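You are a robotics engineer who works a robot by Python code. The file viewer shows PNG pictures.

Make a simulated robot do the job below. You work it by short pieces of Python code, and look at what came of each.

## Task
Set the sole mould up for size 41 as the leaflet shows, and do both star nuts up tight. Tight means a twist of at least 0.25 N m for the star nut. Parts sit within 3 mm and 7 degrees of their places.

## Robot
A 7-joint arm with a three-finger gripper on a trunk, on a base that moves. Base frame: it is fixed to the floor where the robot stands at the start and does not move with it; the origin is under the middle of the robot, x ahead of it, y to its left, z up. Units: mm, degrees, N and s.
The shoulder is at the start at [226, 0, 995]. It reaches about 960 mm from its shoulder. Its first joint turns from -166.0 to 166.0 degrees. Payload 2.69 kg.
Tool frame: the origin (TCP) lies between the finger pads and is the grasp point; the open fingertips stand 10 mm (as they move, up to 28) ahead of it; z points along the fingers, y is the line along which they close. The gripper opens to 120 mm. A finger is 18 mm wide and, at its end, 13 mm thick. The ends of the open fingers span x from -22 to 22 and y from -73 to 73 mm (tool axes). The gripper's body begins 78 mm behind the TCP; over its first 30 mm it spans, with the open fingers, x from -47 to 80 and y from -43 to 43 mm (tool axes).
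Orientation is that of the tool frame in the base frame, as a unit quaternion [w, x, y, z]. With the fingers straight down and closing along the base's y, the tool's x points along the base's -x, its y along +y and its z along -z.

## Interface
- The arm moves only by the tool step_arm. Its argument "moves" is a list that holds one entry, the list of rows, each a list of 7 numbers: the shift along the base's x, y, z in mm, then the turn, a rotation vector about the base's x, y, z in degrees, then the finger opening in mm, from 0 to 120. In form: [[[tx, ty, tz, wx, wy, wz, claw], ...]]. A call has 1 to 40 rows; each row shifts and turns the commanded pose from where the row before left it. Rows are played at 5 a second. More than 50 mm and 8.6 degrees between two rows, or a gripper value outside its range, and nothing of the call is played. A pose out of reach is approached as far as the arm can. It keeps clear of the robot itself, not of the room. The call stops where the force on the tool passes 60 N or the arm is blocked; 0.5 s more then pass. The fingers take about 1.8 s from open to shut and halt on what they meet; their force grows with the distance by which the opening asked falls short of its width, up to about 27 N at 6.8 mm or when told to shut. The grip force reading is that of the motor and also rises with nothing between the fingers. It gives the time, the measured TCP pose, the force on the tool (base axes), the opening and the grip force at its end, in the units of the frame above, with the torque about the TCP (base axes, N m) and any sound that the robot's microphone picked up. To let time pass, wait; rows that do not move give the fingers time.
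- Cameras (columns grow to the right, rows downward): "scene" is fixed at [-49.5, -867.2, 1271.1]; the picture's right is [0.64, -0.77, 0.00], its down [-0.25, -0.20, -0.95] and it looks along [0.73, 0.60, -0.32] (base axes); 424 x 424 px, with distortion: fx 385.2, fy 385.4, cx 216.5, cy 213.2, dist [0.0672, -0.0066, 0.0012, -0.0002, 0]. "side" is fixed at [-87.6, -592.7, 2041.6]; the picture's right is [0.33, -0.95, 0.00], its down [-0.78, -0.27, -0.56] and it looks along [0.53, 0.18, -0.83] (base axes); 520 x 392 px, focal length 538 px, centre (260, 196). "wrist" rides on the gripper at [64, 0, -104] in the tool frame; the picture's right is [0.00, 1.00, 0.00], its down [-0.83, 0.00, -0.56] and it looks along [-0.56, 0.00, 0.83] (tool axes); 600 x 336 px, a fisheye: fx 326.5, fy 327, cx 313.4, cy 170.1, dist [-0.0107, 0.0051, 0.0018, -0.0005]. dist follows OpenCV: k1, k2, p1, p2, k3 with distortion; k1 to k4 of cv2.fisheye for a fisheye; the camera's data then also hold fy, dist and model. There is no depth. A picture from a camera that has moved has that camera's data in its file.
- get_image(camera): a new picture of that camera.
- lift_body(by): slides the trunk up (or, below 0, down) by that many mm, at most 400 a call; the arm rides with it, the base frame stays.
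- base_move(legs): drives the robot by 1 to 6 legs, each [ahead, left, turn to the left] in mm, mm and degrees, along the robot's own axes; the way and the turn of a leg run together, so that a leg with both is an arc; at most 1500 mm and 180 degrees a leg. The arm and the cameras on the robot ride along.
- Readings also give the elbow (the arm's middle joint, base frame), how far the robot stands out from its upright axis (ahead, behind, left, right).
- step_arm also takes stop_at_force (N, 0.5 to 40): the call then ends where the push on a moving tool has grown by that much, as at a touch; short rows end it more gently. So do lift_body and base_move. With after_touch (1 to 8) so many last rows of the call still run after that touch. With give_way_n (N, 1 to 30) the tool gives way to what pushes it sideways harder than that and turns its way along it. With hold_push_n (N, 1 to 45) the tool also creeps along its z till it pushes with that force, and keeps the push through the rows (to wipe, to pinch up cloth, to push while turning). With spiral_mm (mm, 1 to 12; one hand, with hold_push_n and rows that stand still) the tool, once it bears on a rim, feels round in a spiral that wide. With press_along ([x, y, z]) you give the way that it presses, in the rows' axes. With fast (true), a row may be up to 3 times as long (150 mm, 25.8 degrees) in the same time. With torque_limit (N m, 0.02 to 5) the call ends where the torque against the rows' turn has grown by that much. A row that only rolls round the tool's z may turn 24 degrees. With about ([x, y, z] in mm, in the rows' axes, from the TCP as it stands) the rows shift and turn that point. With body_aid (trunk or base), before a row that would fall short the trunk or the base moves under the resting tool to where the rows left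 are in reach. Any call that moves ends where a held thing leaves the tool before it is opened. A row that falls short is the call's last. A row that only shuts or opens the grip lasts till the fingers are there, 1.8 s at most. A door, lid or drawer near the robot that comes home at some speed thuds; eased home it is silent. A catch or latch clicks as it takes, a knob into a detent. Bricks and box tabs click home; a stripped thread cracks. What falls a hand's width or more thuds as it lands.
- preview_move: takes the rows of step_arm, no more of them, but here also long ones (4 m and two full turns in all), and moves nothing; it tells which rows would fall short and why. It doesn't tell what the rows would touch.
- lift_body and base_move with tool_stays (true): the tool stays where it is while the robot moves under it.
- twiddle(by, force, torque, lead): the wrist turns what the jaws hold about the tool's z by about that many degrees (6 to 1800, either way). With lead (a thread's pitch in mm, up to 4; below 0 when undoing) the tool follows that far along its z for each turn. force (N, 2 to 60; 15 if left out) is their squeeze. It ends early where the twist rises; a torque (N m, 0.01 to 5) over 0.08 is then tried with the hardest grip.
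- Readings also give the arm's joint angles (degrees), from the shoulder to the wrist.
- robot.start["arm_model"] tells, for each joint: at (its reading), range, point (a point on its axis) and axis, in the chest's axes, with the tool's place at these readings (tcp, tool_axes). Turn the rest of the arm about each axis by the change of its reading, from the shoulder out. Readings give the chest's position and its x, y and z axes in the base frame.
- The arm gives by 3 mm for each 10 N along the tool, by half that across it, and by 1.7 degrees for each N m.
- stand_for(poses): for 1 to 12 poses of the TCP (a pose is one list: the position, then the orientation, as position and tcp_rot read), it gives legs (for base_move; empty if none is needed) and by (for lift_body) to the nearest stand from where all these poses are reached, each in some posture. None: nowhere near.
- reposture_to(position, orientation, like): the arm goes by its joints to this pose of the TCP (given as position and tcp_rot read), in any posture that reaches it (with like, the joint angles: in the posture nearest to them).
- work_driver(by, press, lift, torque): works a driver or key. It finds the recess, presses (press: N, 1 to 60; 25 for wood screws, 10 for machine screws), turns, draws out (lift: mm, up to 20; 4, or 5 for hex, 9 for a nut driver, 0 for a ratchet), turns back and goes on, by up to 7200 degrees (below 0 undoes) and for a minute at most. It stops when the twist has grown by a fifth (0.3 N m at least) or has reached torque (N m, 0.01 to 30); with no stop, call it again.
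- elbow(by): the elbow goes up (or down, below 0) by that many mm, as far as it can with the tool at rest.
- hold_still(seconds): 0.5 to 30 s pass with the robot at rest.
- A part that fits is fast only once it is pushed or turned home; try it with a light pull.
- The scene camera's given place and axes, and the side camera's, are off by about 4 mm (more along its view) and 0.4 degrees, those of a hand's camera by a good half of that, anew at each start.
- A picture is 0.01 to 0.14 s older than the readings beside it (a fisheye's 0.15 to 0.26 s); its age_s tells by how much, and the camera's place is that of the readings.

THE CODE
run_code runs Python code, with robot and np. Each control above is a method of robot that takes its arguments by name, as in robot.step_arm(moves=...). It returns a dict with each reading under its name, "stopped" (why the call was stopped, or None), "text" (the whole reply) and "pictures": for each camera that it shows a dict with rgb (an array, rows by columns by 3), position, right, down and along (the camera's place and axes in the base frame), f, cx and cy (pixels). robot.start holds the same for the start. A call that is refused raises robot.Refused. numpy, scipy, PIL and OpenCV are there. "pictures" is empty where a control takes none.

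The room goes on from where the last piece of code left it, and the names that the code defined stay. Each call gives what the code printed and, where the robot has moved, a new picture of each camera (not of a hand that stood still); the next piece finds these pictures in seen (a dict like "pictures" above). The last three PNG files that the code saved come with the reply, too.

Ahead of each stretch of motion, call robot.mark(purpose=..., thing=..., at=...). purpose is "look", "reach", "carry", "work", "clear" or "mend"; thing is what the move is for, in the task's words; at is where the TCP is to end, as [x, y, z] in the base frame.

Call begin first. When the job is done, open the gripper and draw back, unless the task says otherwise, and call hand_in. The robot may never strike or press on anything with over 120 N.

Request:
begin()

```text
The code runs in /workdir/runs/start0.
t: 0.0
position: [425.0, -258.8, 1106.2]
tcp_rot: [0.0, 0.001, 1.0, 0.0]
contact_force: [-0.1, -0.2, -2.0]
wrist_torque: [0.05, -0.03, 0.03]
finger_gap: 119.8
finger_force: 0.1
joint angles: [-11.7, 115.4, 49.3, 108.9, 49.0, 114.7, 63.9]
elbow: [540.5, 37.4, 1170.2]
trunk travel left (down, up): [-572.0, 41.0]
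robot x, y, heading: [-3.0, -4.6, 0.1]
stands out: [616.0, 306.0, 306.0, 340.0]
chest position: [126.4, -0.4, 995.5]
chest axes: [[1.0, 0.0, 0.0], [0.0, 1.0, 0.0], [0.0, 0.0, 1.0]]
at 0 s; pictures: scene, wrist, side
```

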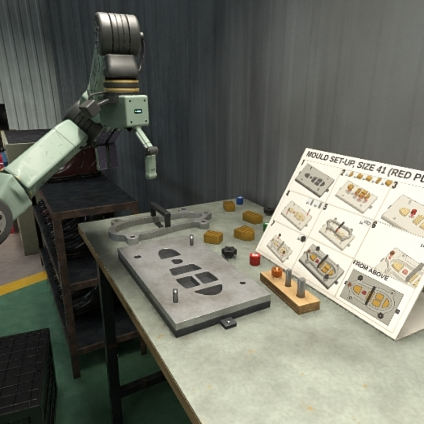

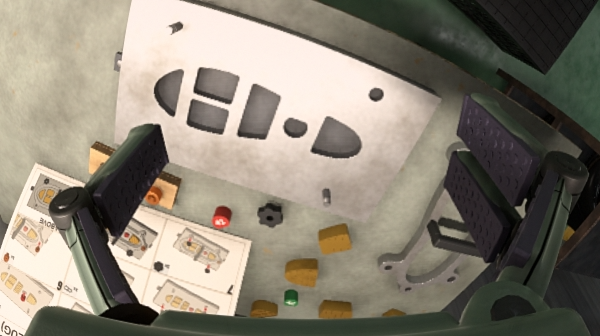

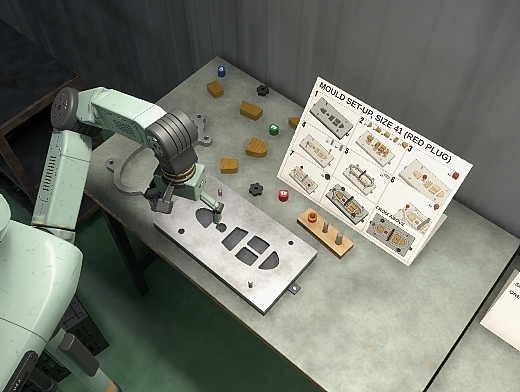

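```python
from PIL import Image
import cv2
print(robot.start.keys())
print(robot.start['arm_model'])
P=robot.start['pictures']
for k,v in P.items():
    print(k,{a:b for a,b in v.items() if a!='rgb'}, v['rgb'].shape)
def crop(img,box,s,name):
    im=Image.fromarray(img).crop(box)
    im=im.resize((int(im.width*s),int(im.height*s)),Image.LANCZOS); im.save(name)
crop(P['scene']['rgb'],(240,135,424,350),6,'a.png')
crop(P['side']['rgb'],(265,65,480,275),6,'b.png')
crop(P['wrist']['rgb'],(0,0,600,336),2.5,'c.png')
```

```text
dict_keys(['stopped', 'text', 't', 'position', 'tcp_rot', 'contact_force', 'wrist_torque', 'finger_gap', 'finger_force', 'joint angles', 'elbow', 'trunk travel left (down, up)', 'robot x, y, heading', 'stands out', 'chest position', 'chest axes', 'pictures', 'arm_model'])
{'at': [-11.73, 115.37, 49.28, 108.88, 48.96, 114.75, 63.95], 'range': [[-164.0, 164.0], [-66.0, 124.0], [-147.0, 147.0], [2.0, 147.0], [-164.0, 164.0], [-115.0, 115.0], [-172.0, 172.0]], 'point': [[100.0, 0.0, 100.0], [100.0, 0.0, 0.0], [195.6, 19.8, 46.3], [414.3, 37.9, 175.0], [396.5, -59.0, 244.3], [298.7, -258.6, 346.9], [298.7, -258.6, 276.9]], 'axis': [[0.0, 0.0, -1.0], [0.2033, -0.9791, 0.0], [0.8847, 0.1837, 0.4284], [0.4505, -0.5727, -0.6849], [-0.3993, -0.8154, 0.4192], [0.8981, -0.4399, -0.0001], [-0.0003, -0.0005, -1.0]], 'slides': [False, False, False, False, False, False, False], 'tcp': [298.6, -258.7, 111.5], 'tool_axes': [[-1.0, 0.0007, 0.0003], [0.0007, 1.0, -0.0005], [-0.0003, -0.0005, -1.0]]}
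scene {'position': array([ -49.5, -867.2, 1271.1]), 'right': array([ 0.6361, -0.7716,  0.    ]), 'down': array([-0.2482, -0.2046, -0.9468]), 'along': array([ 0.7306,  0.6023, -0.3217]), 'f': 385.2, 'cx': 216.5, 'cy': 213.2, 'fy': 385.4, 'dist': array([ 0.0672, -0.0066,  0.0012, -0.0002,  0.    ]), 'model': 'radial', 'age_s': 0.075} (424, 424, 3)
wrist {'position': array([ 359.9, -258.8, 1209.6]), 'right': array([-0.003 ,  1.    , -0.0011]), 'down': array([0.8313, 0.0031, 0.5559]), 'along': array([ 5.559e-01,  8.000e-04, -8.313e-01]), 'f': 326.5, 'cx': 313.4, 'cy': 170.1, 'fy': 327.0, 'dist': array([-0.0107,  0.0051,  0.0018, -0.0005]), 'model': 'fisheye', 'age_s': 0.221} (336, 600, 3)
side {'position': array([ -87.6, -592.7, 2041.6]), 'right': array([ 0.3265, -0.9452,  0.    ]), 'down': array([-0.7827, -0.2703, -0.5607]), 'along': array([ 0.53 ,  0.183, -0.828]), 'f': 538.5, 'cx': 260.0, 'cy': 196.0, 'age_s': 0.052} (392, 520, 3)
at 0 s; pictures: a.png, b.png, c.png
```

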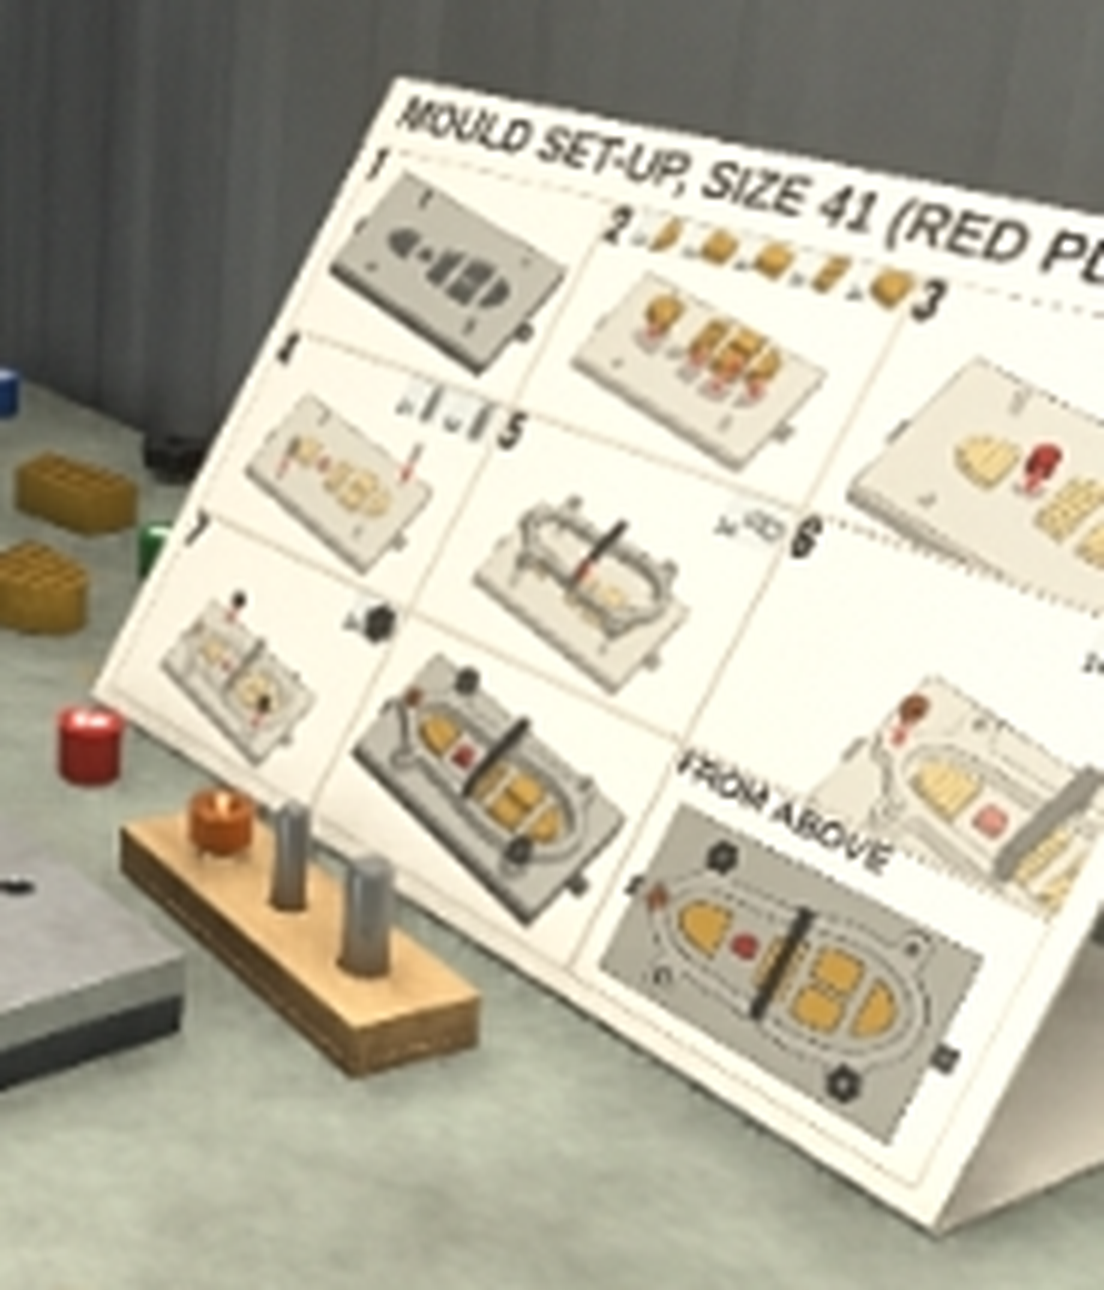

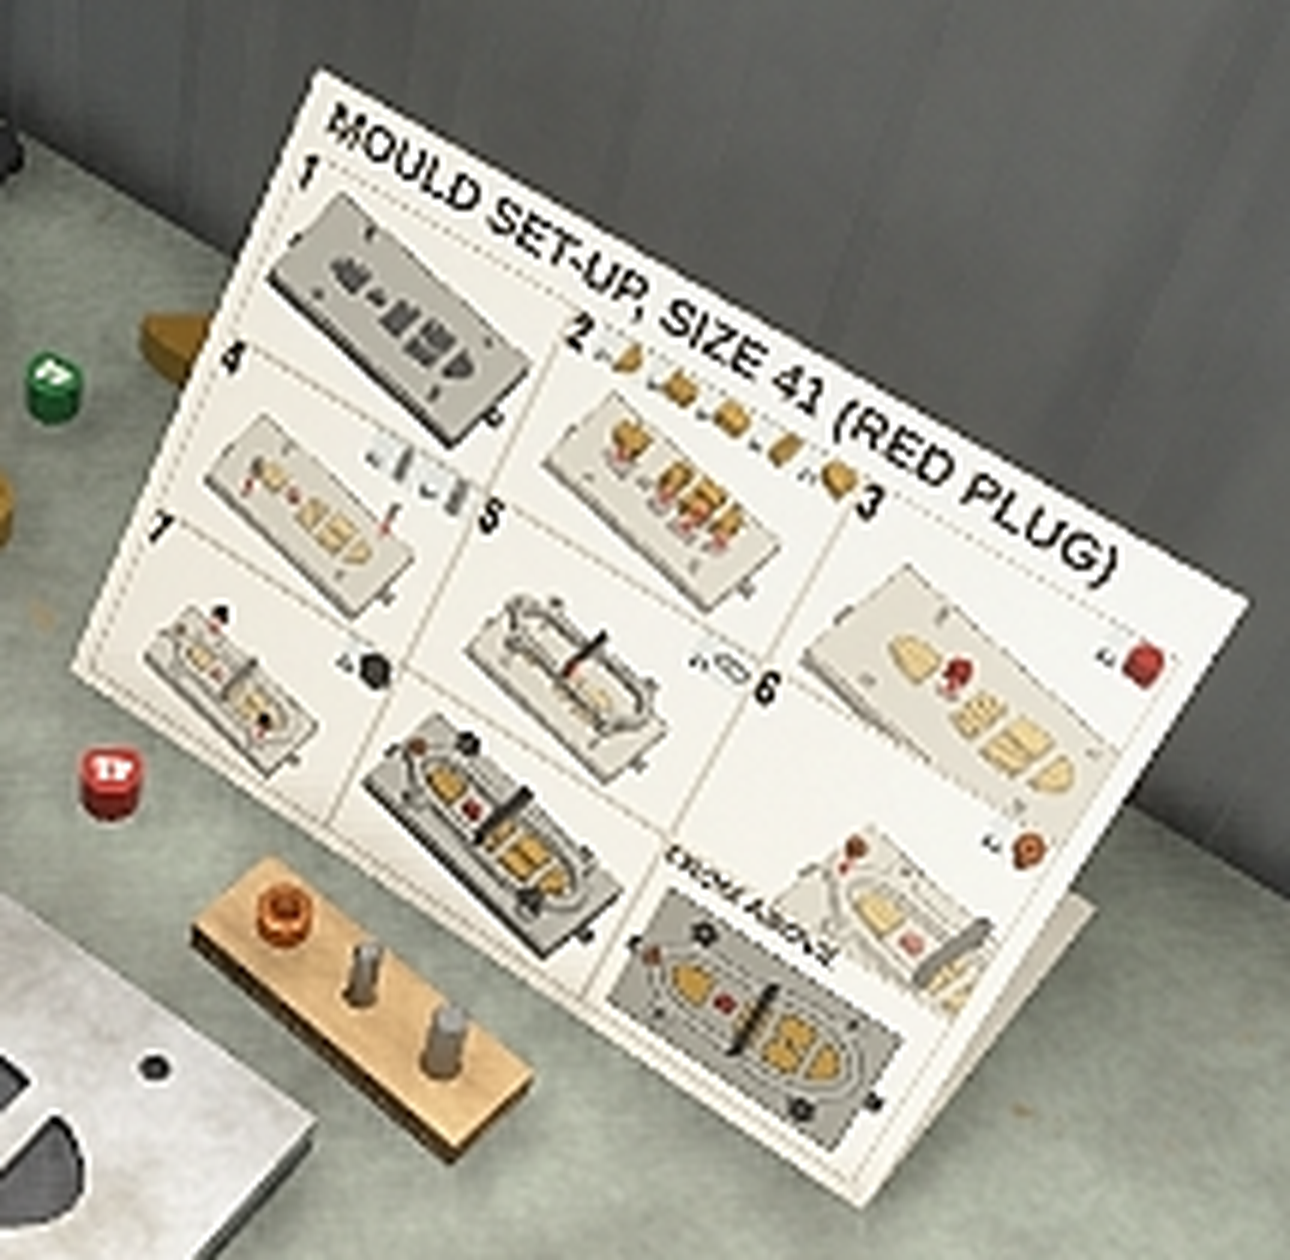

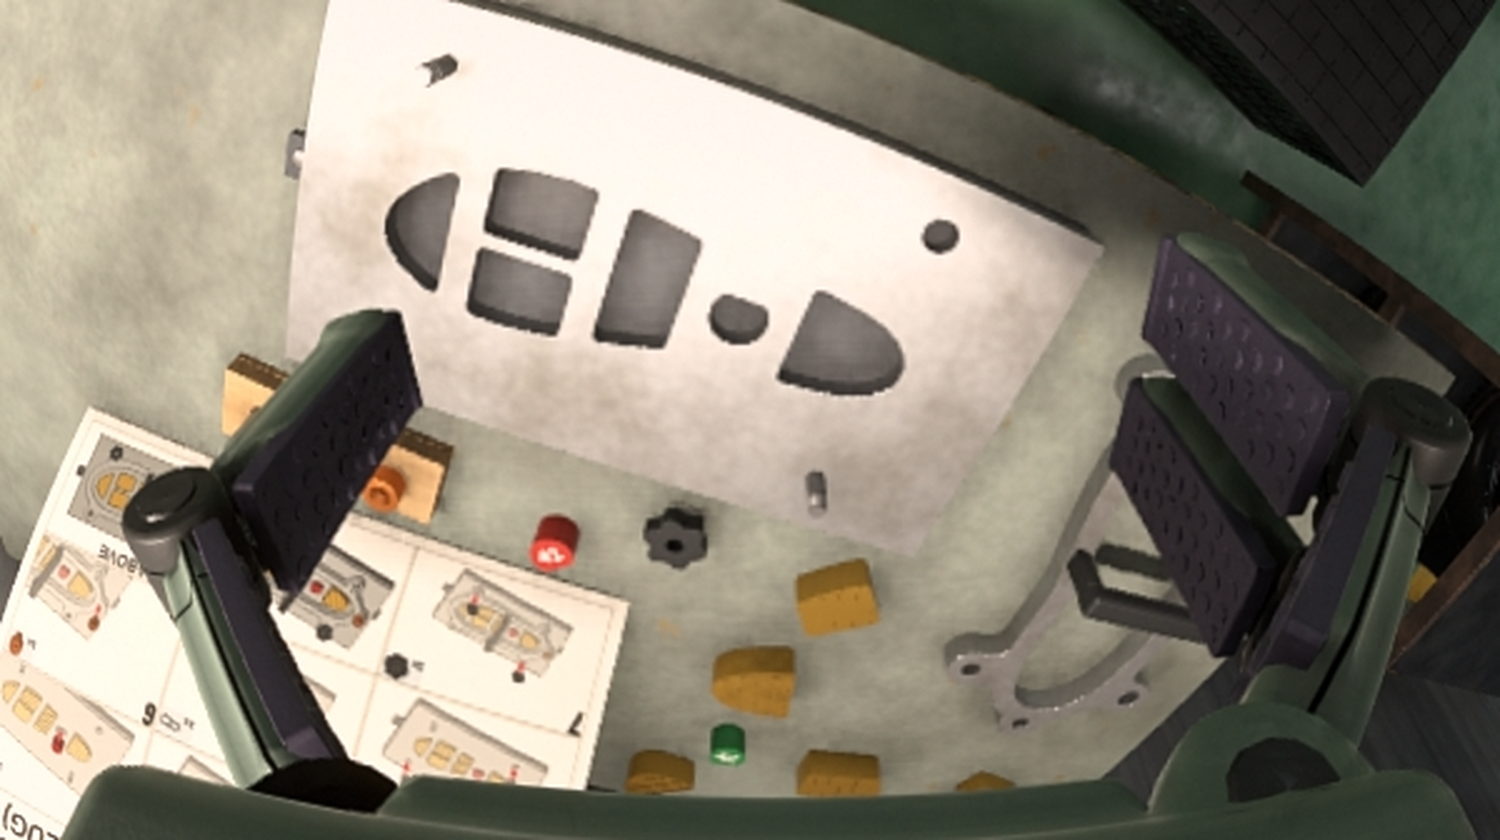

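```python
from scipy.spatial.transform import Rotation as R
from scipy.optimize import least_squares
def camR(c): return np.array([c['right'],c['down'],c['along']],float)
def proj(c,X):
    X=np.asarray(X,float); sh=X.shape[:-1]
    p=(X.reshape(-1,3)-c['position'])@camR(c).T
    fx=c['f'];fy=c.get('fy',fx); m=c.get('model')
    if m=='fisheye':
        r=np.hypot(p[:,0],p[:,1]); th=np.arctan2(r,p[:,2]);k=c['dist']
        td=th*(1+k[0]*th**2+k[1]*th**4+k[2]*th**6+k[3]*th**8)
        s=td/np.maximum(r,1e-9); x=p[:,0]*s;y=p[:,1]*s
    else:
        x=p[:,0]/p[:,2];y=p[:,1]/p[:,2]
        if m=='radial':
            k1,k2,p1,p2,k3=c['dist'];r2=x*x+y*y;f=1+k1*r2+k2*r2**2+k3*r2**3
            x,y=x*f+2*p1*x*y+p2*(r2+2*x*x),y*f+p1*(r2+2*y*y)+2*p2*x*y
    return np.stack([fx*x+c['cx'],fy*y+c['cy']],-1).reshape(sh+(2,))
def ray(c,uv):
    uv=np.asarray(uv,float).reshape(-1,2)
    fx=c['f'];fy=c.get('fy',fx); m=c.get('model')
    x=(uv[:,0]-c['cx'])/fx;y=(uv[:,1]-c['cy'])/fy
    if m=='fisheye':
        td=np.hypot(x,y);th=td.copy();k=c['dist']
        for i in range(20): th=td/(1+k[0]*th**2+k[1]*th**4+k[2]*th**6+k[3]*th**8)
        s=np.sin(th)/np.maximum(td,1e-9); d=np.stack([x*s,y*s,np.cos(th)],-1)
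    else:
        if m=='radial':
            K=np.array([[fx,0,c['cx']],[0,fy,c['cy']],[0,0,1]])
            u=cv2.undistortPoints(uv.reshape(-1,1,2),K,np.array(c['dist'])).reshape(-1,2);x,y=u[:,0],u[:,1]
        d=np.stack([x,y,np.ones_like(x)],-1)
    d=d@camR(c); return d/np.linalg.norm(d,axis=1,keepdims=True)
def onz(c,uv,z):
    d=ray(c,uv);t=(z-c['position'][2])/d[:,2]; o=c['position']+d*t[:,None]
    return o[0] if np.ndim(uv)==1 else o
def tri(obs):
    A=np.zeros((3,3));b=np.zeros(3)
    for c,uv in obs:
        d=ray(c,uv)[0];M=np.eye(3)-np.outer(d,d);A+=M;b+=M@c['position']
    X=np.linalg.solve(A,b)
    return X,[np.round(proj(c,X)-uv,1) for c,uv in obs]
def zoom(c,box,s,name=None,grid=10,gamma=1.0):
    img=c['rgb'] if isinstance(c,dict) else c
    x0,y0,x1,y1=box
    sub=img[y0:y1,x0:x1]
    sub=(255*(sub/255.)**gamma).astype(np.uint8)
    im=cv2.resize(sub,None,fx=s,fy=s,interpolation=cv2.INTER_CUBIC)
    if grid:
        for x in range((x0//grid+1)*grid,x1,grid):
            X=int((x-x0+.5)*s);cv2.line(im,(X,0),(X,8),(0,255,255),1);cv2.putText(im,str(x),(X-12,20),0,.38,(0,255,255),1)
            for y in range((y0//grid+1)*grid,y1,grid):
                cv2.circle(im,(X,int((y-y0+.5)*s)),1,(0,255,255),-1)
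        for y in range((y0//grid+1)*grid,y1,grid):
            Y=int((y-y0+.5)*s);cv2.putText(im,str(y),(0,Y+4),0,.38,(0,255,255),1)
    if name: Image.fromarray(im).save(name)
    return im
np.set_printoptions(precision=2,suppress=True)
S0={}
for k in ['scene','side','wrist']:
    ims=[robot.get_image(camera=k) for i in range(6)]
    if k=='scene': print(ims[0].keys())
    a=[i['pictures'][k]['rgb'].astype(float) for i in ims]
    print(k,np.std(a[0]-a[1]))
    S0[k]=dict(ims[-1]['pictures'][k]);S0[k]['rgb']=np.mean(a,0).round().astype(np.uint8)
zoom(S0['side'],(190,55,320,215),8,'a.png')
zoom(S0['scene'],(95,185,330,340),6,'b.png')
zoom(S0['side'],(90,100,370,325),5,'c.png',grid=20)
```

```text
dict_keys(['stopped', 'text', 'taken', 'pictures'])
scene 1.0988053962634756
side 1.0790982139570948
wrist 8.9563207743591
at 0 s; pictures: a.png, b.png, c.png
```

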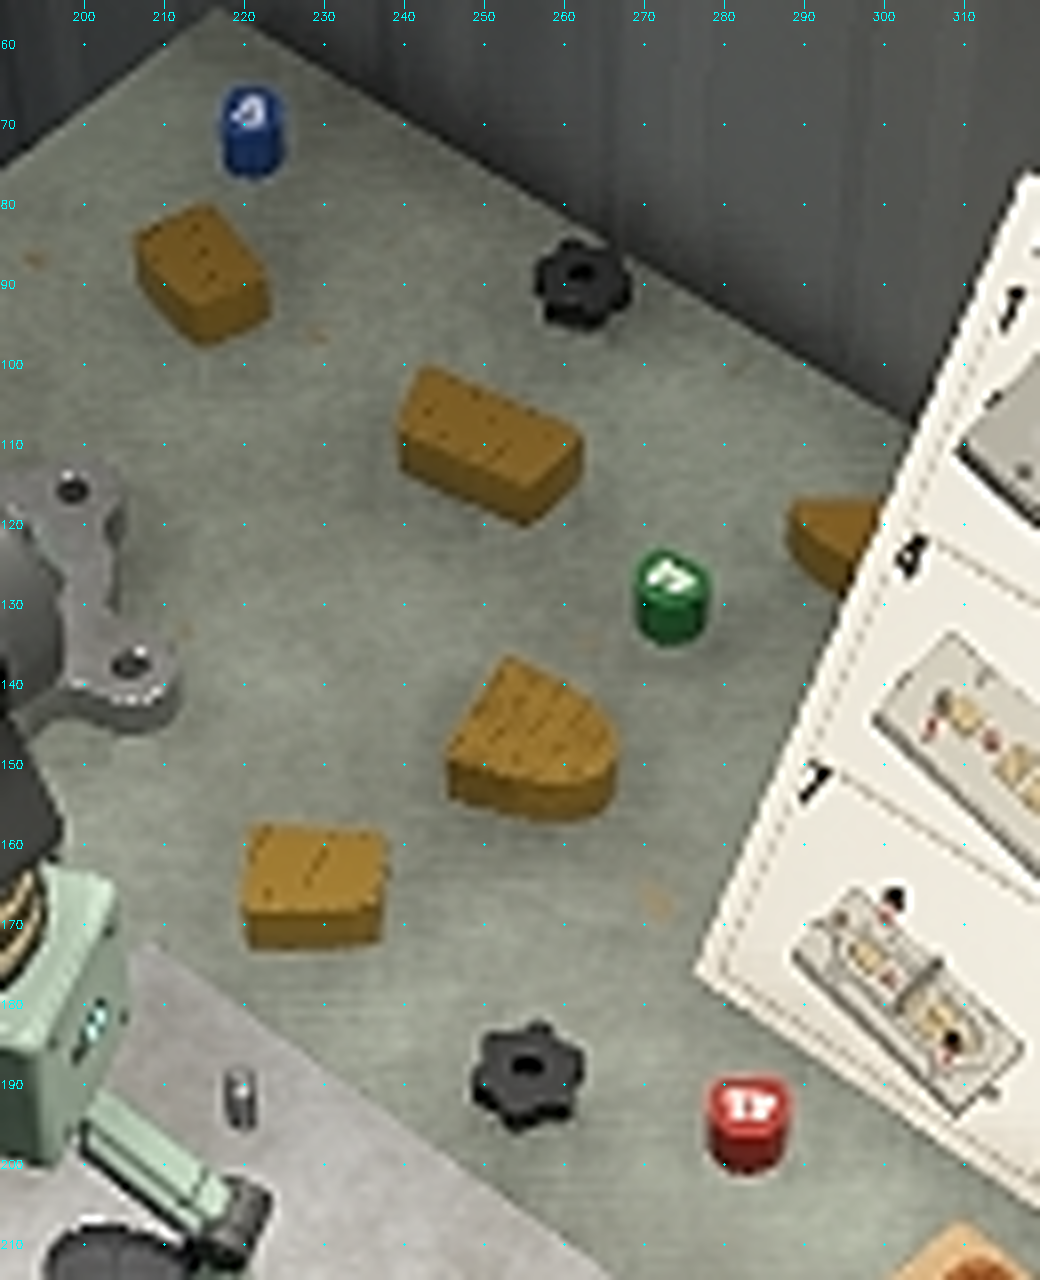

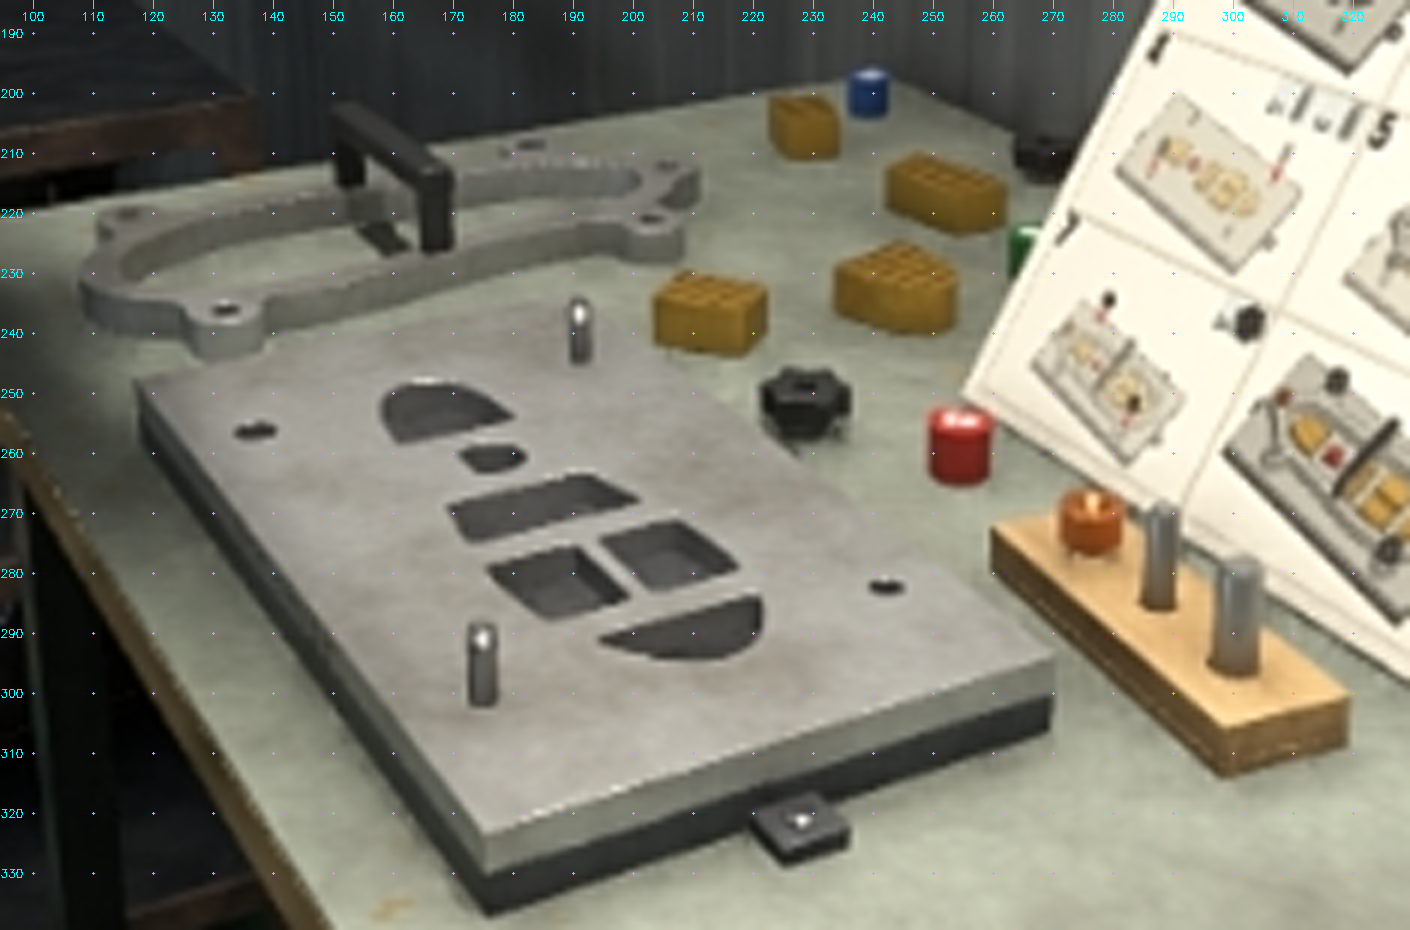

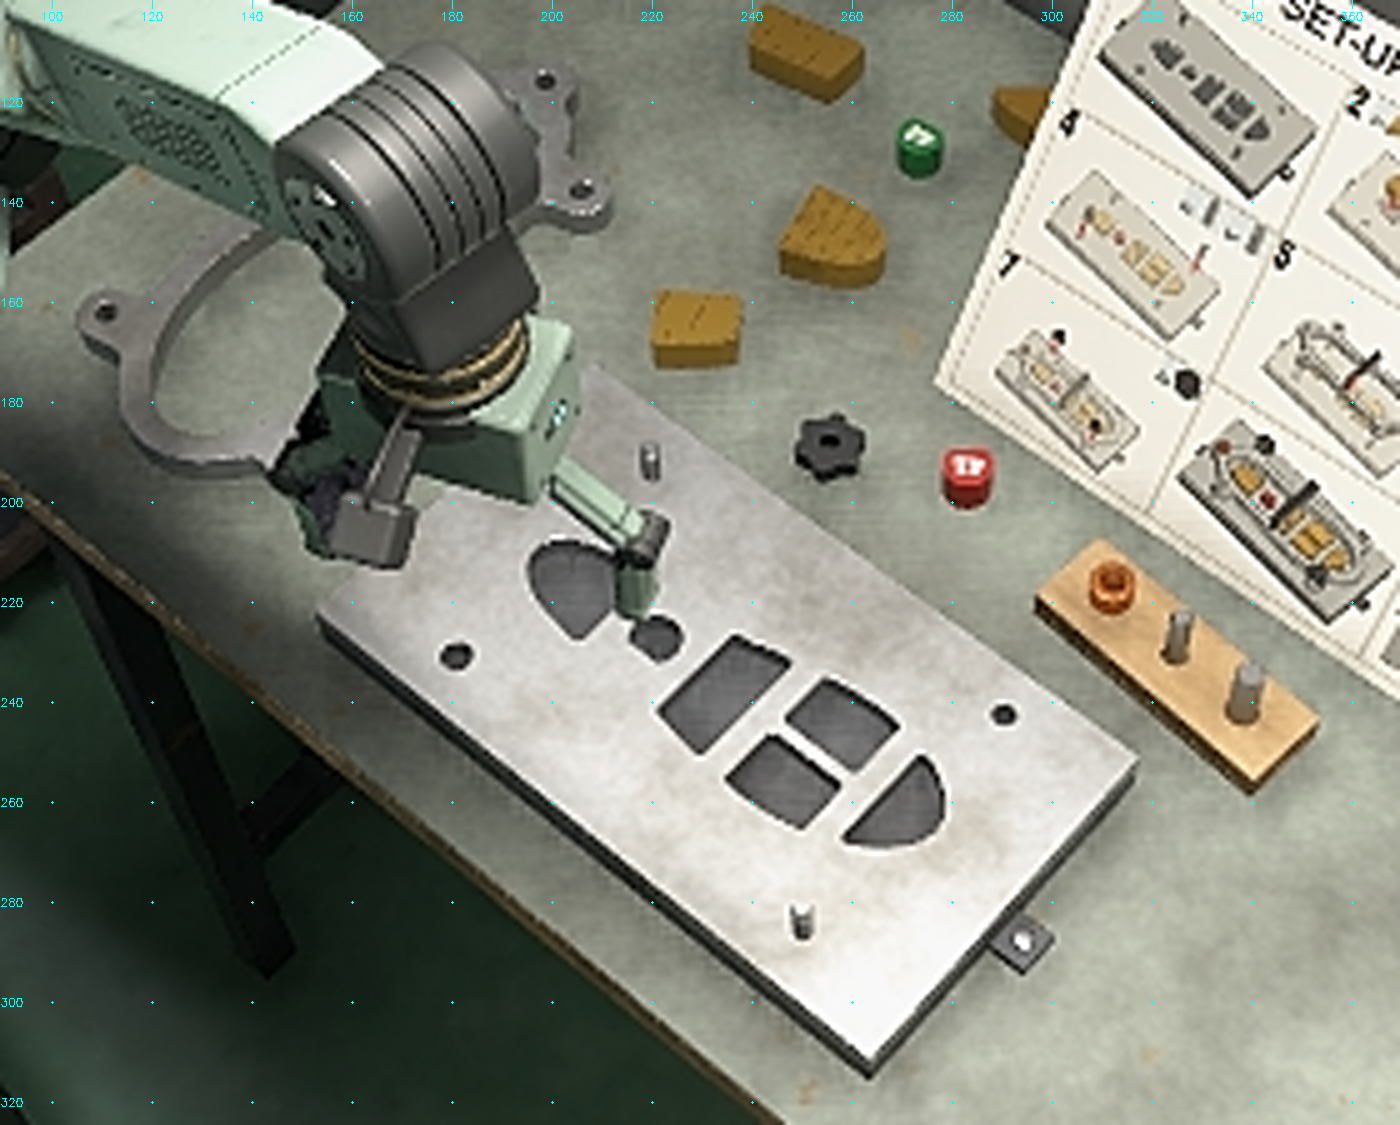

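```python
def avg(k,n=8):
    ims=[robot.get_image(camera=k)['pictures'][k] for i in range(n)]
    c=dict(ims[-1]);c['rgb']=np.mean([i['rgb'].astype(float) for i in ims],0).round().astype(np.uint8);return c
S0['wrist']=avg('wrist',16)
zoom(S0['wrist'],(100,0,300,180),7,'a.png')
zoom(S0['wrist'],(260,70,460,240),7,'b.png')
zoom(S0['wrist'],(190,190,480,330),5,'c.png')
```

```text
at 0 s; pictures: a.png, b.png, c.png
```

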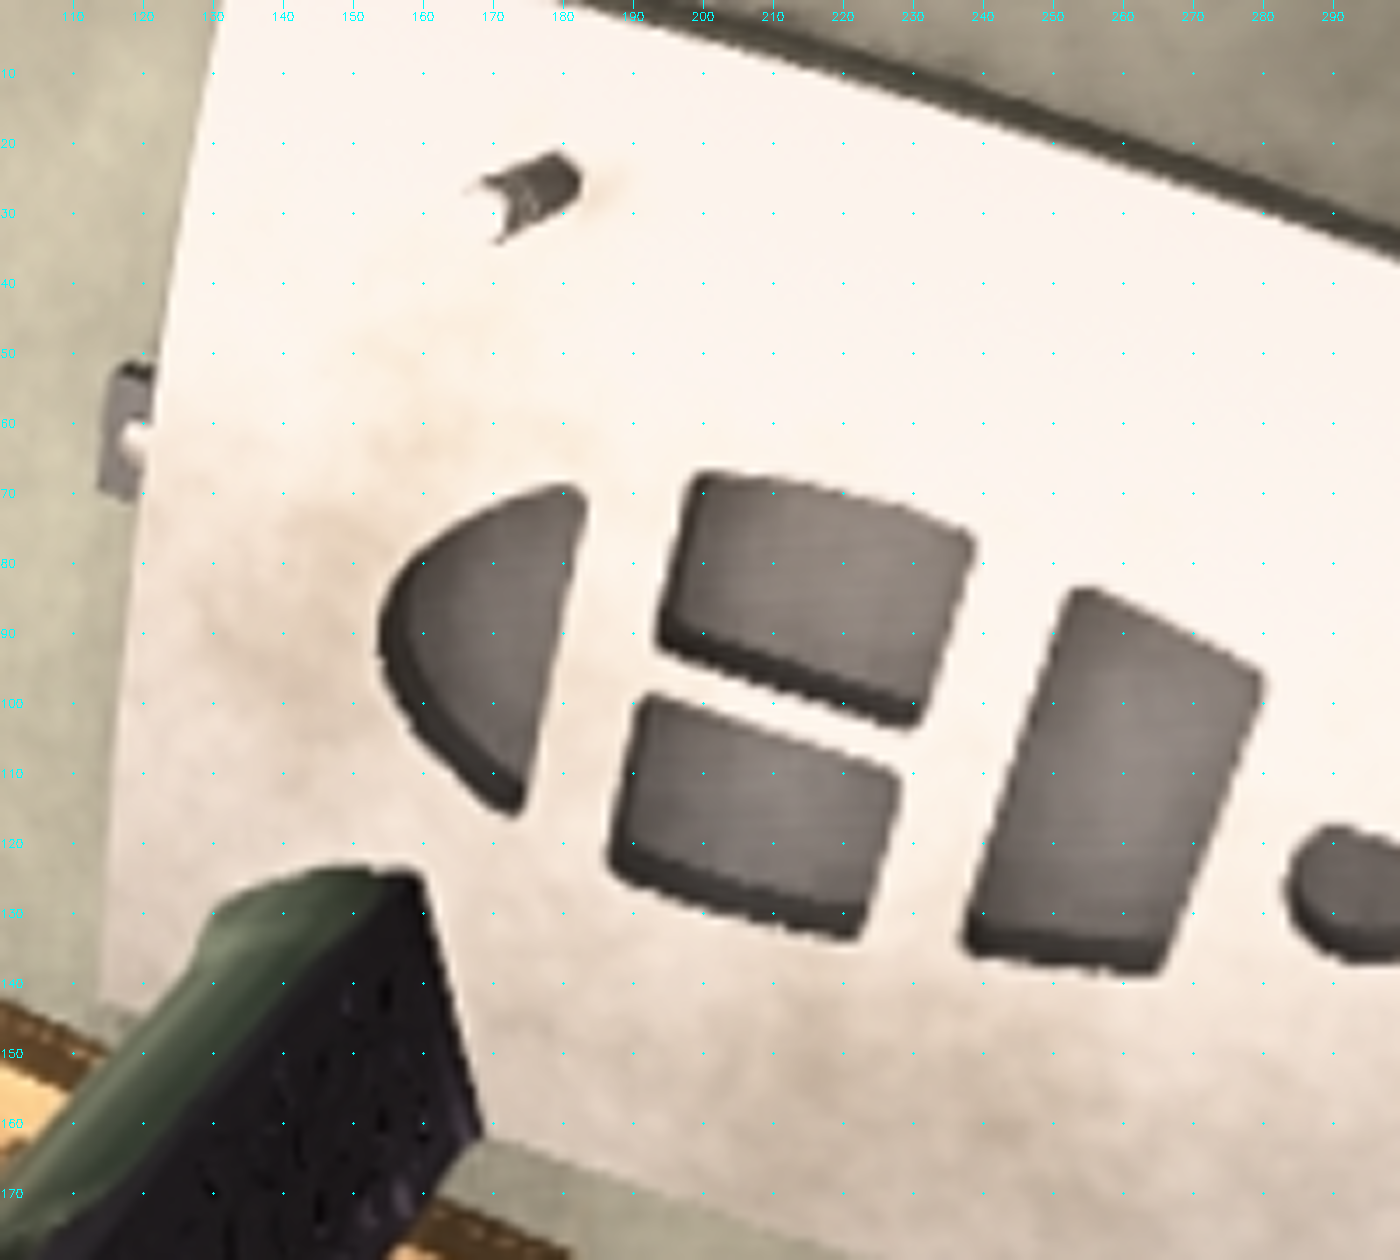

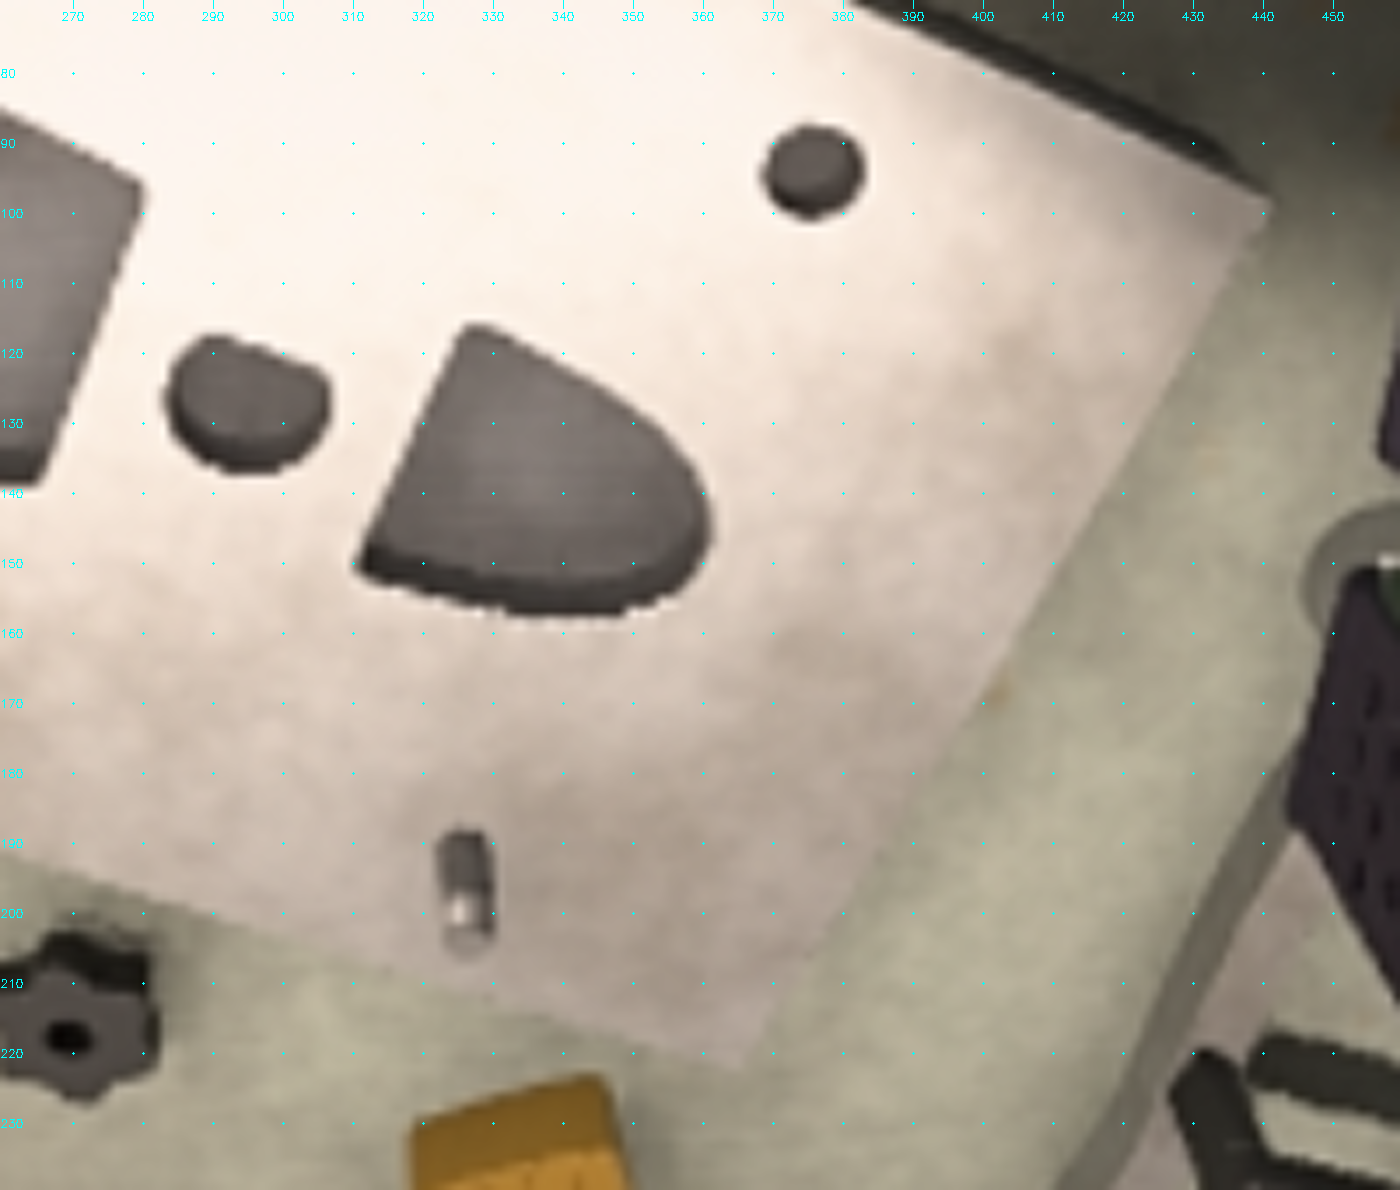

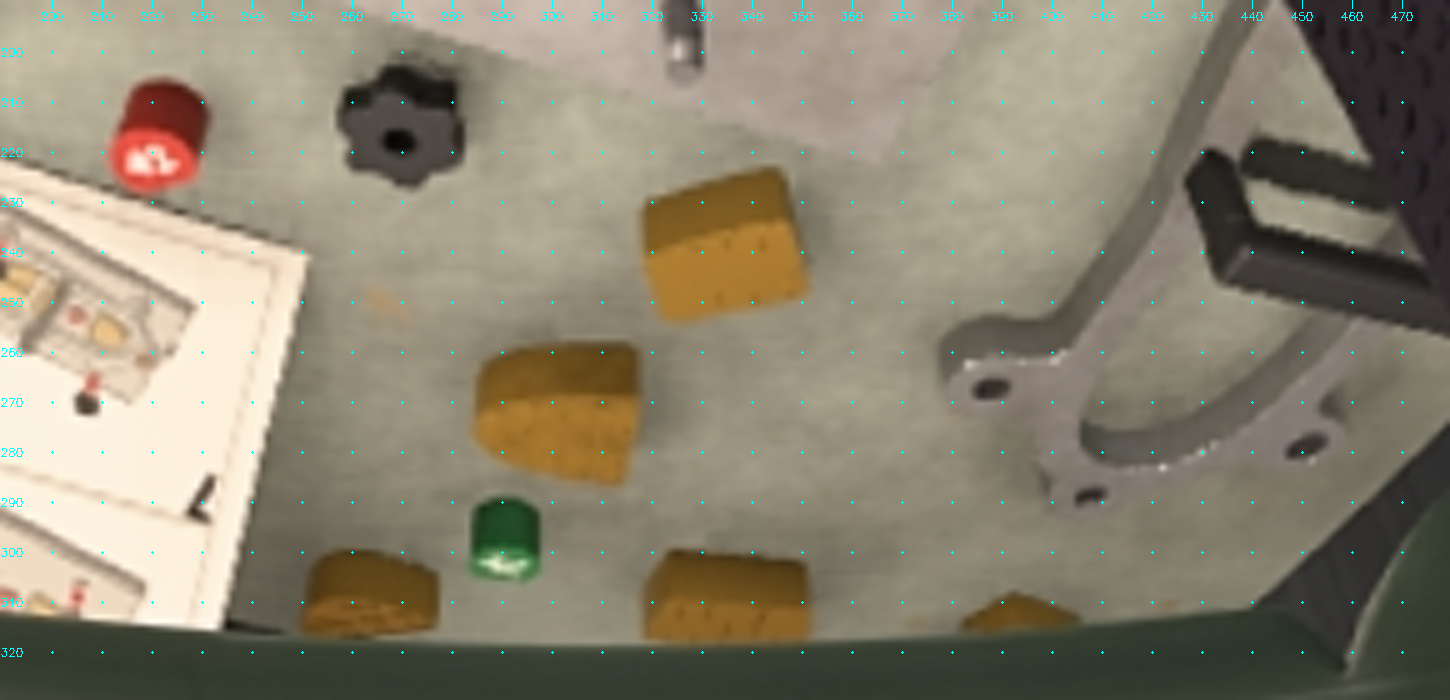

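```python
def sc(x,y): return np.array([95+x/6-.5,185+y/6-.5])
def sd(x,y): return np.array([90+x/5-.5,100+y/5-.5])
def sd2(x,y): return np.array([190+x/8-.5,55+y/8-.5])
def w1(x,y): return np.array([100+x/7-.5,y/7-.5])
def w2(x,y): return np.array([260+x/7-.5,70+y/7-.5])
def w3(x,y): return np.array([190+x/5-.5,190+y/5-.5])
C={
'holeBig':dict(scene=sc(256,431),side=sd(457,656),wrist=w2(813,172)),
'holeSmall':dict(scene=sc(886,587),side=sd(1004,714)),
'cornNL':dict(scene=sc(134,383),side=sd(317,613),wrist=w2(1275,201)),
'cornFL':dict(side=sd(593,362),wrist=w2(740,1070)),
'cornFR':dict(scene=sc(1055,653),side=sd(1139,761),wrist=w1(97,1001)),
'cornNR':dict(scene=sc(483,836),side=sd(870,1062)),
'nut1':dict(scene=sc(805,381),side=sd2(527,1066),wrist=w3(399,142)),
'nut2':dict(side=sd2(582,272),scene=sc(1047,143)),
'red':dict(scene=sc(961,418),side=sd2(749,1103),wrist=w3(153,162)),
'fr_a':dict(scene=sc(651,219),side=sd2(130,665),wrist=w3(991,388)),
'fr_b':dict(scene=sc(531,146),side=sd2(73,490),wrist=w3(1306,447)),
'fr_c':dict(scene=sc(667,166),wrist=w3(1090,495)),
'fr_d':dict(scene=sc(128,214),side=sd(106,313)),
'stud1top':dict(scene=sc(580,302),side=sd2(239,1079),wrist=w2(469,936)),
'stud1bot':dict(scene=sc(581,358),side=sd2(243,1118),wrist=w2(462,852)),
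'stud2bot':dict(scene=sc(483,700),side=sd(803,930),wrist=w1(556,178)),
'bolt':dict(scene=sc(802,820),side=sd(1023,940)),
'bush':dict(scene=sc(1091,502),side=sd(1112,579)),
'pinS':dict(scene=sc(1162,508),side=sd(1182,618)),
'pinB':dict(scene=sc(1238,563),side=sd(1250,675)),
'pinSb':dict(scene=sc(1159,604),side=sd(1176,655)),
'pinBb':dict(scene=sc(1234,665),side=sd(1242,710)),
'blk':dict(scene=sc(1226,727),side=sd(1253,781)),
'blkb':dict(scene=sc(1224,778),side=sd(1251,796)),
'leafBL':dict(scene=sc(962,398),side=sd2(695,971),wrist=w3(311,256)),
'leafTL':dict(scene=np.array([240+396/6-.5,135+76/6-.5]),side=np.array([265+318/6-.5,65+67/6-.5])),
'leafBR':dict(scene=np.array([240+937/6-.5,135+1235/6-.5]),side=np.array([265+865/6-.5,65+1210/6-.5])),
'spot':dict(side=sd2(657,902),wrist=w3(388,306)),
'blue':dict(scene=sc(870,75),side=sd2(252,110)),
'green':dict(side=sd2(671,577),wrist=w3(505,563)),
}
for k,v in C.items():
    print(k,*tri([(S0[c],u) for c,u in v.items()]))
```

```text
holeBig [ 484.81 -186.53  878.21] [array([ 2. , -1.3]), array([-0. ,  3.2]), array([4. , 2.5])]
holeSmall [ 552.73 -447.11  868.51] [array([ 2. , -0.6]), array([-1.5,  0.9])]
cornNL [ 486.41 -107.28  875.36] [array([ 2.3, -0.9]), array([-0.5,  3. ]), array([3.5, 2.1])]
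cornFL [ 697.46 -175.05  853.3 ] [array([1.4, 1.8]), array([3.2, 2.6])]
cornFR [ 540.98 -521.97  877.98] [array([ 1.4, -1.7]), array([-0.4,  2.4]), array([1.6, 1.5])]
cornNR [ 357.09 -443.63  869.91] [array([ 2.7, -1.1]), array([-1.6,  1.4])]
nut1 [ 673.04 -316.62  871.02] [array([ 1.4, -0.9]), array([-0.1,  3.1]), array([2.8, 3.1])]
nut2 [1043.   -205.85  860.66] [array([-1.1,  0.5]), array([ 1.1, -0.3])]
red [ 681.59 -390.55  872.83] [array([ 1.4, -1.1]), array([-0.2,  3.1]), array([2.5, 3. ])]
fr_a [ 794.81 -124.73  864.56] [array([ 1.9, -0.2]), array([-0.1,  3. ]), array([3.6, 2.8])]
fr_b [813.44 -45.24 891.78] [array([ 7.2, -2.8]), array([-17.2,   6.9]), array([-15.3,   6.7])]
fr_c [842.39 -86.74 872.49] [array([ 0.1, -0.1]), array([ 0.1, -0.2])]
fr_d [633.35  96.41 862.98] [array([ 1.8, -0.6]), array([-1.6,  1.4])]
stud1top [ 617.28 -238.58  904.13] [array([ 1.5, -0.7]), array([-0.2,  2.9]), array([3.1, 3.1])]
stud1bot [ 618.28 -238.26  878.68] [array([ 1.7, -1. ]), array([-0. ,  3.2]), array([3.6, 2.9])]
stud2bot [ 401.82 -397.48  878.66] [array([ 2. , -2.3]), array([-0.7,  3.1]), array([1.9, 1.8])]
bolt [ 449.36 -489.95  846.19] [array([ 2.3, -0.8]), array([-1.5,  1. ])]
bush [ 641.76 -476.71  876.58] [array([ 1.9, -0.5]), array([-1.5,  0.7])]
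pinS [ 619.02 -517.9   896.34] [array([ 1.8, -0.5]), array([-1.4,  0.6])]
pinB [ 598.16 -558.05  897.13] [array([ 1.8, -0.5]), array([-1.4,  0.6])]
pinSb [ 620.53 -518.32  857.85] [array([ 1.8, -0.5]), array([-1.4,  0.7])]
pinBb [ 601.05 -558.07  857.17] [array([ 1.9, -0.5]), array([-1.4,  0.6])]
blk [ 564.59 -573.71  856.77] [array([ 1.6, -0.4]), array([-1.2,  0.5])]
blkb [ 566.38 -574.1   837.15] [array([ 1.9, -0.5]), array([-1.4,  0.6])]
leafBL [ 741.82 -352.74  850.42] [array([ 1.8, -1.2]), array([-0.3,  3.2]), array([2.9, 2.5])]
leafTL [ 891.36 -400.64 1108.71] [array([ 1.5, -0.4]), array([-1.4,  0.5])]
leafBR [ 603.43 -741.52  837.16] [array([ 1.7, -0.2]), array([-1.1,  0.2])]
spot [ 772.92 -331.98  845.6 ] [array([0.8, 2.3]), array([2.2, 3.4])]
blue [1078.3   -55.69  865.78] [array([ 1.4, -0.4]), array([-1.4,  0.8])]
green [ 902.58 -296.1   862.88] [array([1.5, 2.1]), array([2.8, 2.6])]
at 0 s; pictures: none, as the robot has not moved
```

```python
C['fr_b']=dict(scene=sc(531,146),wrist=w3(1306,447))
C['fr_c']['side']=sd2(73,490)
del C['nut2'],C['cornFL']
def pert(c,p):
    d=dict(c);Rm=R.from_rotvec(np.radians(p[3:6])).as_matrix()
    d['position']=c['position']+p[:3]
    for k in ['right','down','along']: d[k]=Rm@c[k]
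    return d
names=list(C);cams=['scene','side','wrist']
X0=np.array([tri([(S0[c],u) for c,u in C[k].items()])[0] for k in names])
top=['holeBig','holeSmall','cornNL','cornFR','cornNR','stud1bot','stud2bot']
def res(x):
    cs={c:pert(S0[c],x[6*i:6*i+6]) for i,c in enumerate(cams)}
    X=x[19:].reshape(-1,3);r=[]
    for k,Xi in zip(names,X):
        for c,u in C[k].items(): r+=list((proj(cs[c],Xi)-u)/.35)
        if k in top: r.append((Xi[2]-x[18])/.5)
    r+=list(x[:18]/np.array([4,4,4,.4,.4,.4]*2+[2,2,2,.22,.22,.22]))
    return np.array(r)
s=least_squares(res,np.r_[np.zeros(18),875,X0.ravel()],loss='soft_l1')
print(s.x[:18].reshape(3,6),s.x[18],np.sqrt(np.mean(s.fun**2)))
PT=dict(zip(names,s.x[19:].reshape(-1,3)))
for k in PT: print(k,PT[k])
A0={c:pert(S0[c],s.x[6*i:6*i+6]) for i,c in enumerate(cams)}
def ortho(c,cen,half,z,s=4,ang=0,grid=20,name=None,gamma=1):
    # picture: up=+x (turned by ang), left=+y
    hx,hy=(half,half) if np.isscalar(half) else half
    v,u=np.mgrid[0:int(2*hx*s),0:int(2*hy*s)]
    a=hx-v/s;b=hy-u/s;ca,sa=np.cos(np.radians(ang)),np.sin(np.radians(ang))
    X=np.stack([cen[0]+a*ca-b*sa,cen[1]+a*sa+b*ca,np.full(a.shape,float(z))],-1)
    uv=proj(c,X).astype(np.float32)
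    im=cv2.remap(c['rgb'],uv[...,0],uv[...,1],cv2.INTER_CUBIC)
    if gamma!=1: im=(255*(im/255.)**gamma).astype(np.uint8)
    if grid:
        ox,oy=(cen[0],cen[1]) if ang==0 else (0,0)
        for x in np.arange(np.ceil((ox-hx)/grid)*grid,ox+hx,grid):
            V=int(round((hx-(x-ox))*s));cv2.putText(im,'%d'%x,(0,V+4),0,.4,(0,255,255),1)
            for y in np.arange(np.ceil((oy-hy)/grid)*grid,oy+hy,grid):
                U=int(round((hy-(y-oy))*s));cv2.circle(im,(U,V),1,(0,200,255),-1);cv2.putText(im,'%d'%y,(U-14,12),0,.4,(0,255,255),1)
    if name: Image.fromarray(im).save(name)
    return im
ZP=s.x[18]
ortho(A0['wrist'],(520,-315),(180,230),ZP,3,name='a.png');
ortho(A0['side'],(800,-170),(300,330),ZP-8,2,name='b.png',grid=50);
```

```text
[[ 1.79 -1.22  0.14 -0.12  0.12 -0.25]
 [-0.18  0.97  0.21 -0.2   0.45 -0.15]
 [-0.37  0.06 -0.09  0.25 -0.13  0.06]] 872.9848725741376 0.42409815650693555
holeBig [ 484.59 -188.27  873.02]
holeSmall [ 541.96 -456.09  872.85]
cornNL [ 485.51 -109.26  872.82]
cornFR [ 541.03 -525.37  872.99]
cornNR [ 349.96 -451.11  873.  ]
nut1 [ 672.89 -319.35  865.91]
red [ 681.43 -393.64  867.66]
fr_a [ 792.07 -128.91  862.13]
fr_b [844.13   6.98 860.13]
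fr_c [863.58 -77.41 860.55]
fr_d [627.24  85.33 862.12]
stud1top [ 617.2  -240.68  899.33]
stud1bot [ 618.62 -240.65  873.14]
stud2bot [ 400.84 -400.08  873.06]
bolt [ 439.97 -497.96  850.68]
bush [ 630.22 -485.39  879.93]
pinS [ 607.48 -526.08  899.82]
pinB [ 586.33 -565.84  901.15]
pinSb [ 608.44 -526.72  862.19]
pinBb [ 588.61 -566.07  862.13]
blk [ 552.42 -581.62  862.21]
blkb [ 553.89 -581.95  842.98]
leafBL [ 741.56 -355.94  845.81]
leafTL [ 880.8  -409.42 1106.86]
leafBR [ 587.65 -747.27  845.51]
spot [ 767.82 -333.51  843.39]
blue [1064.66  -69.58  865.64]
green [ 889.6  -298.6   866.76]
at 0 s; pictures: a.png, b.png
```

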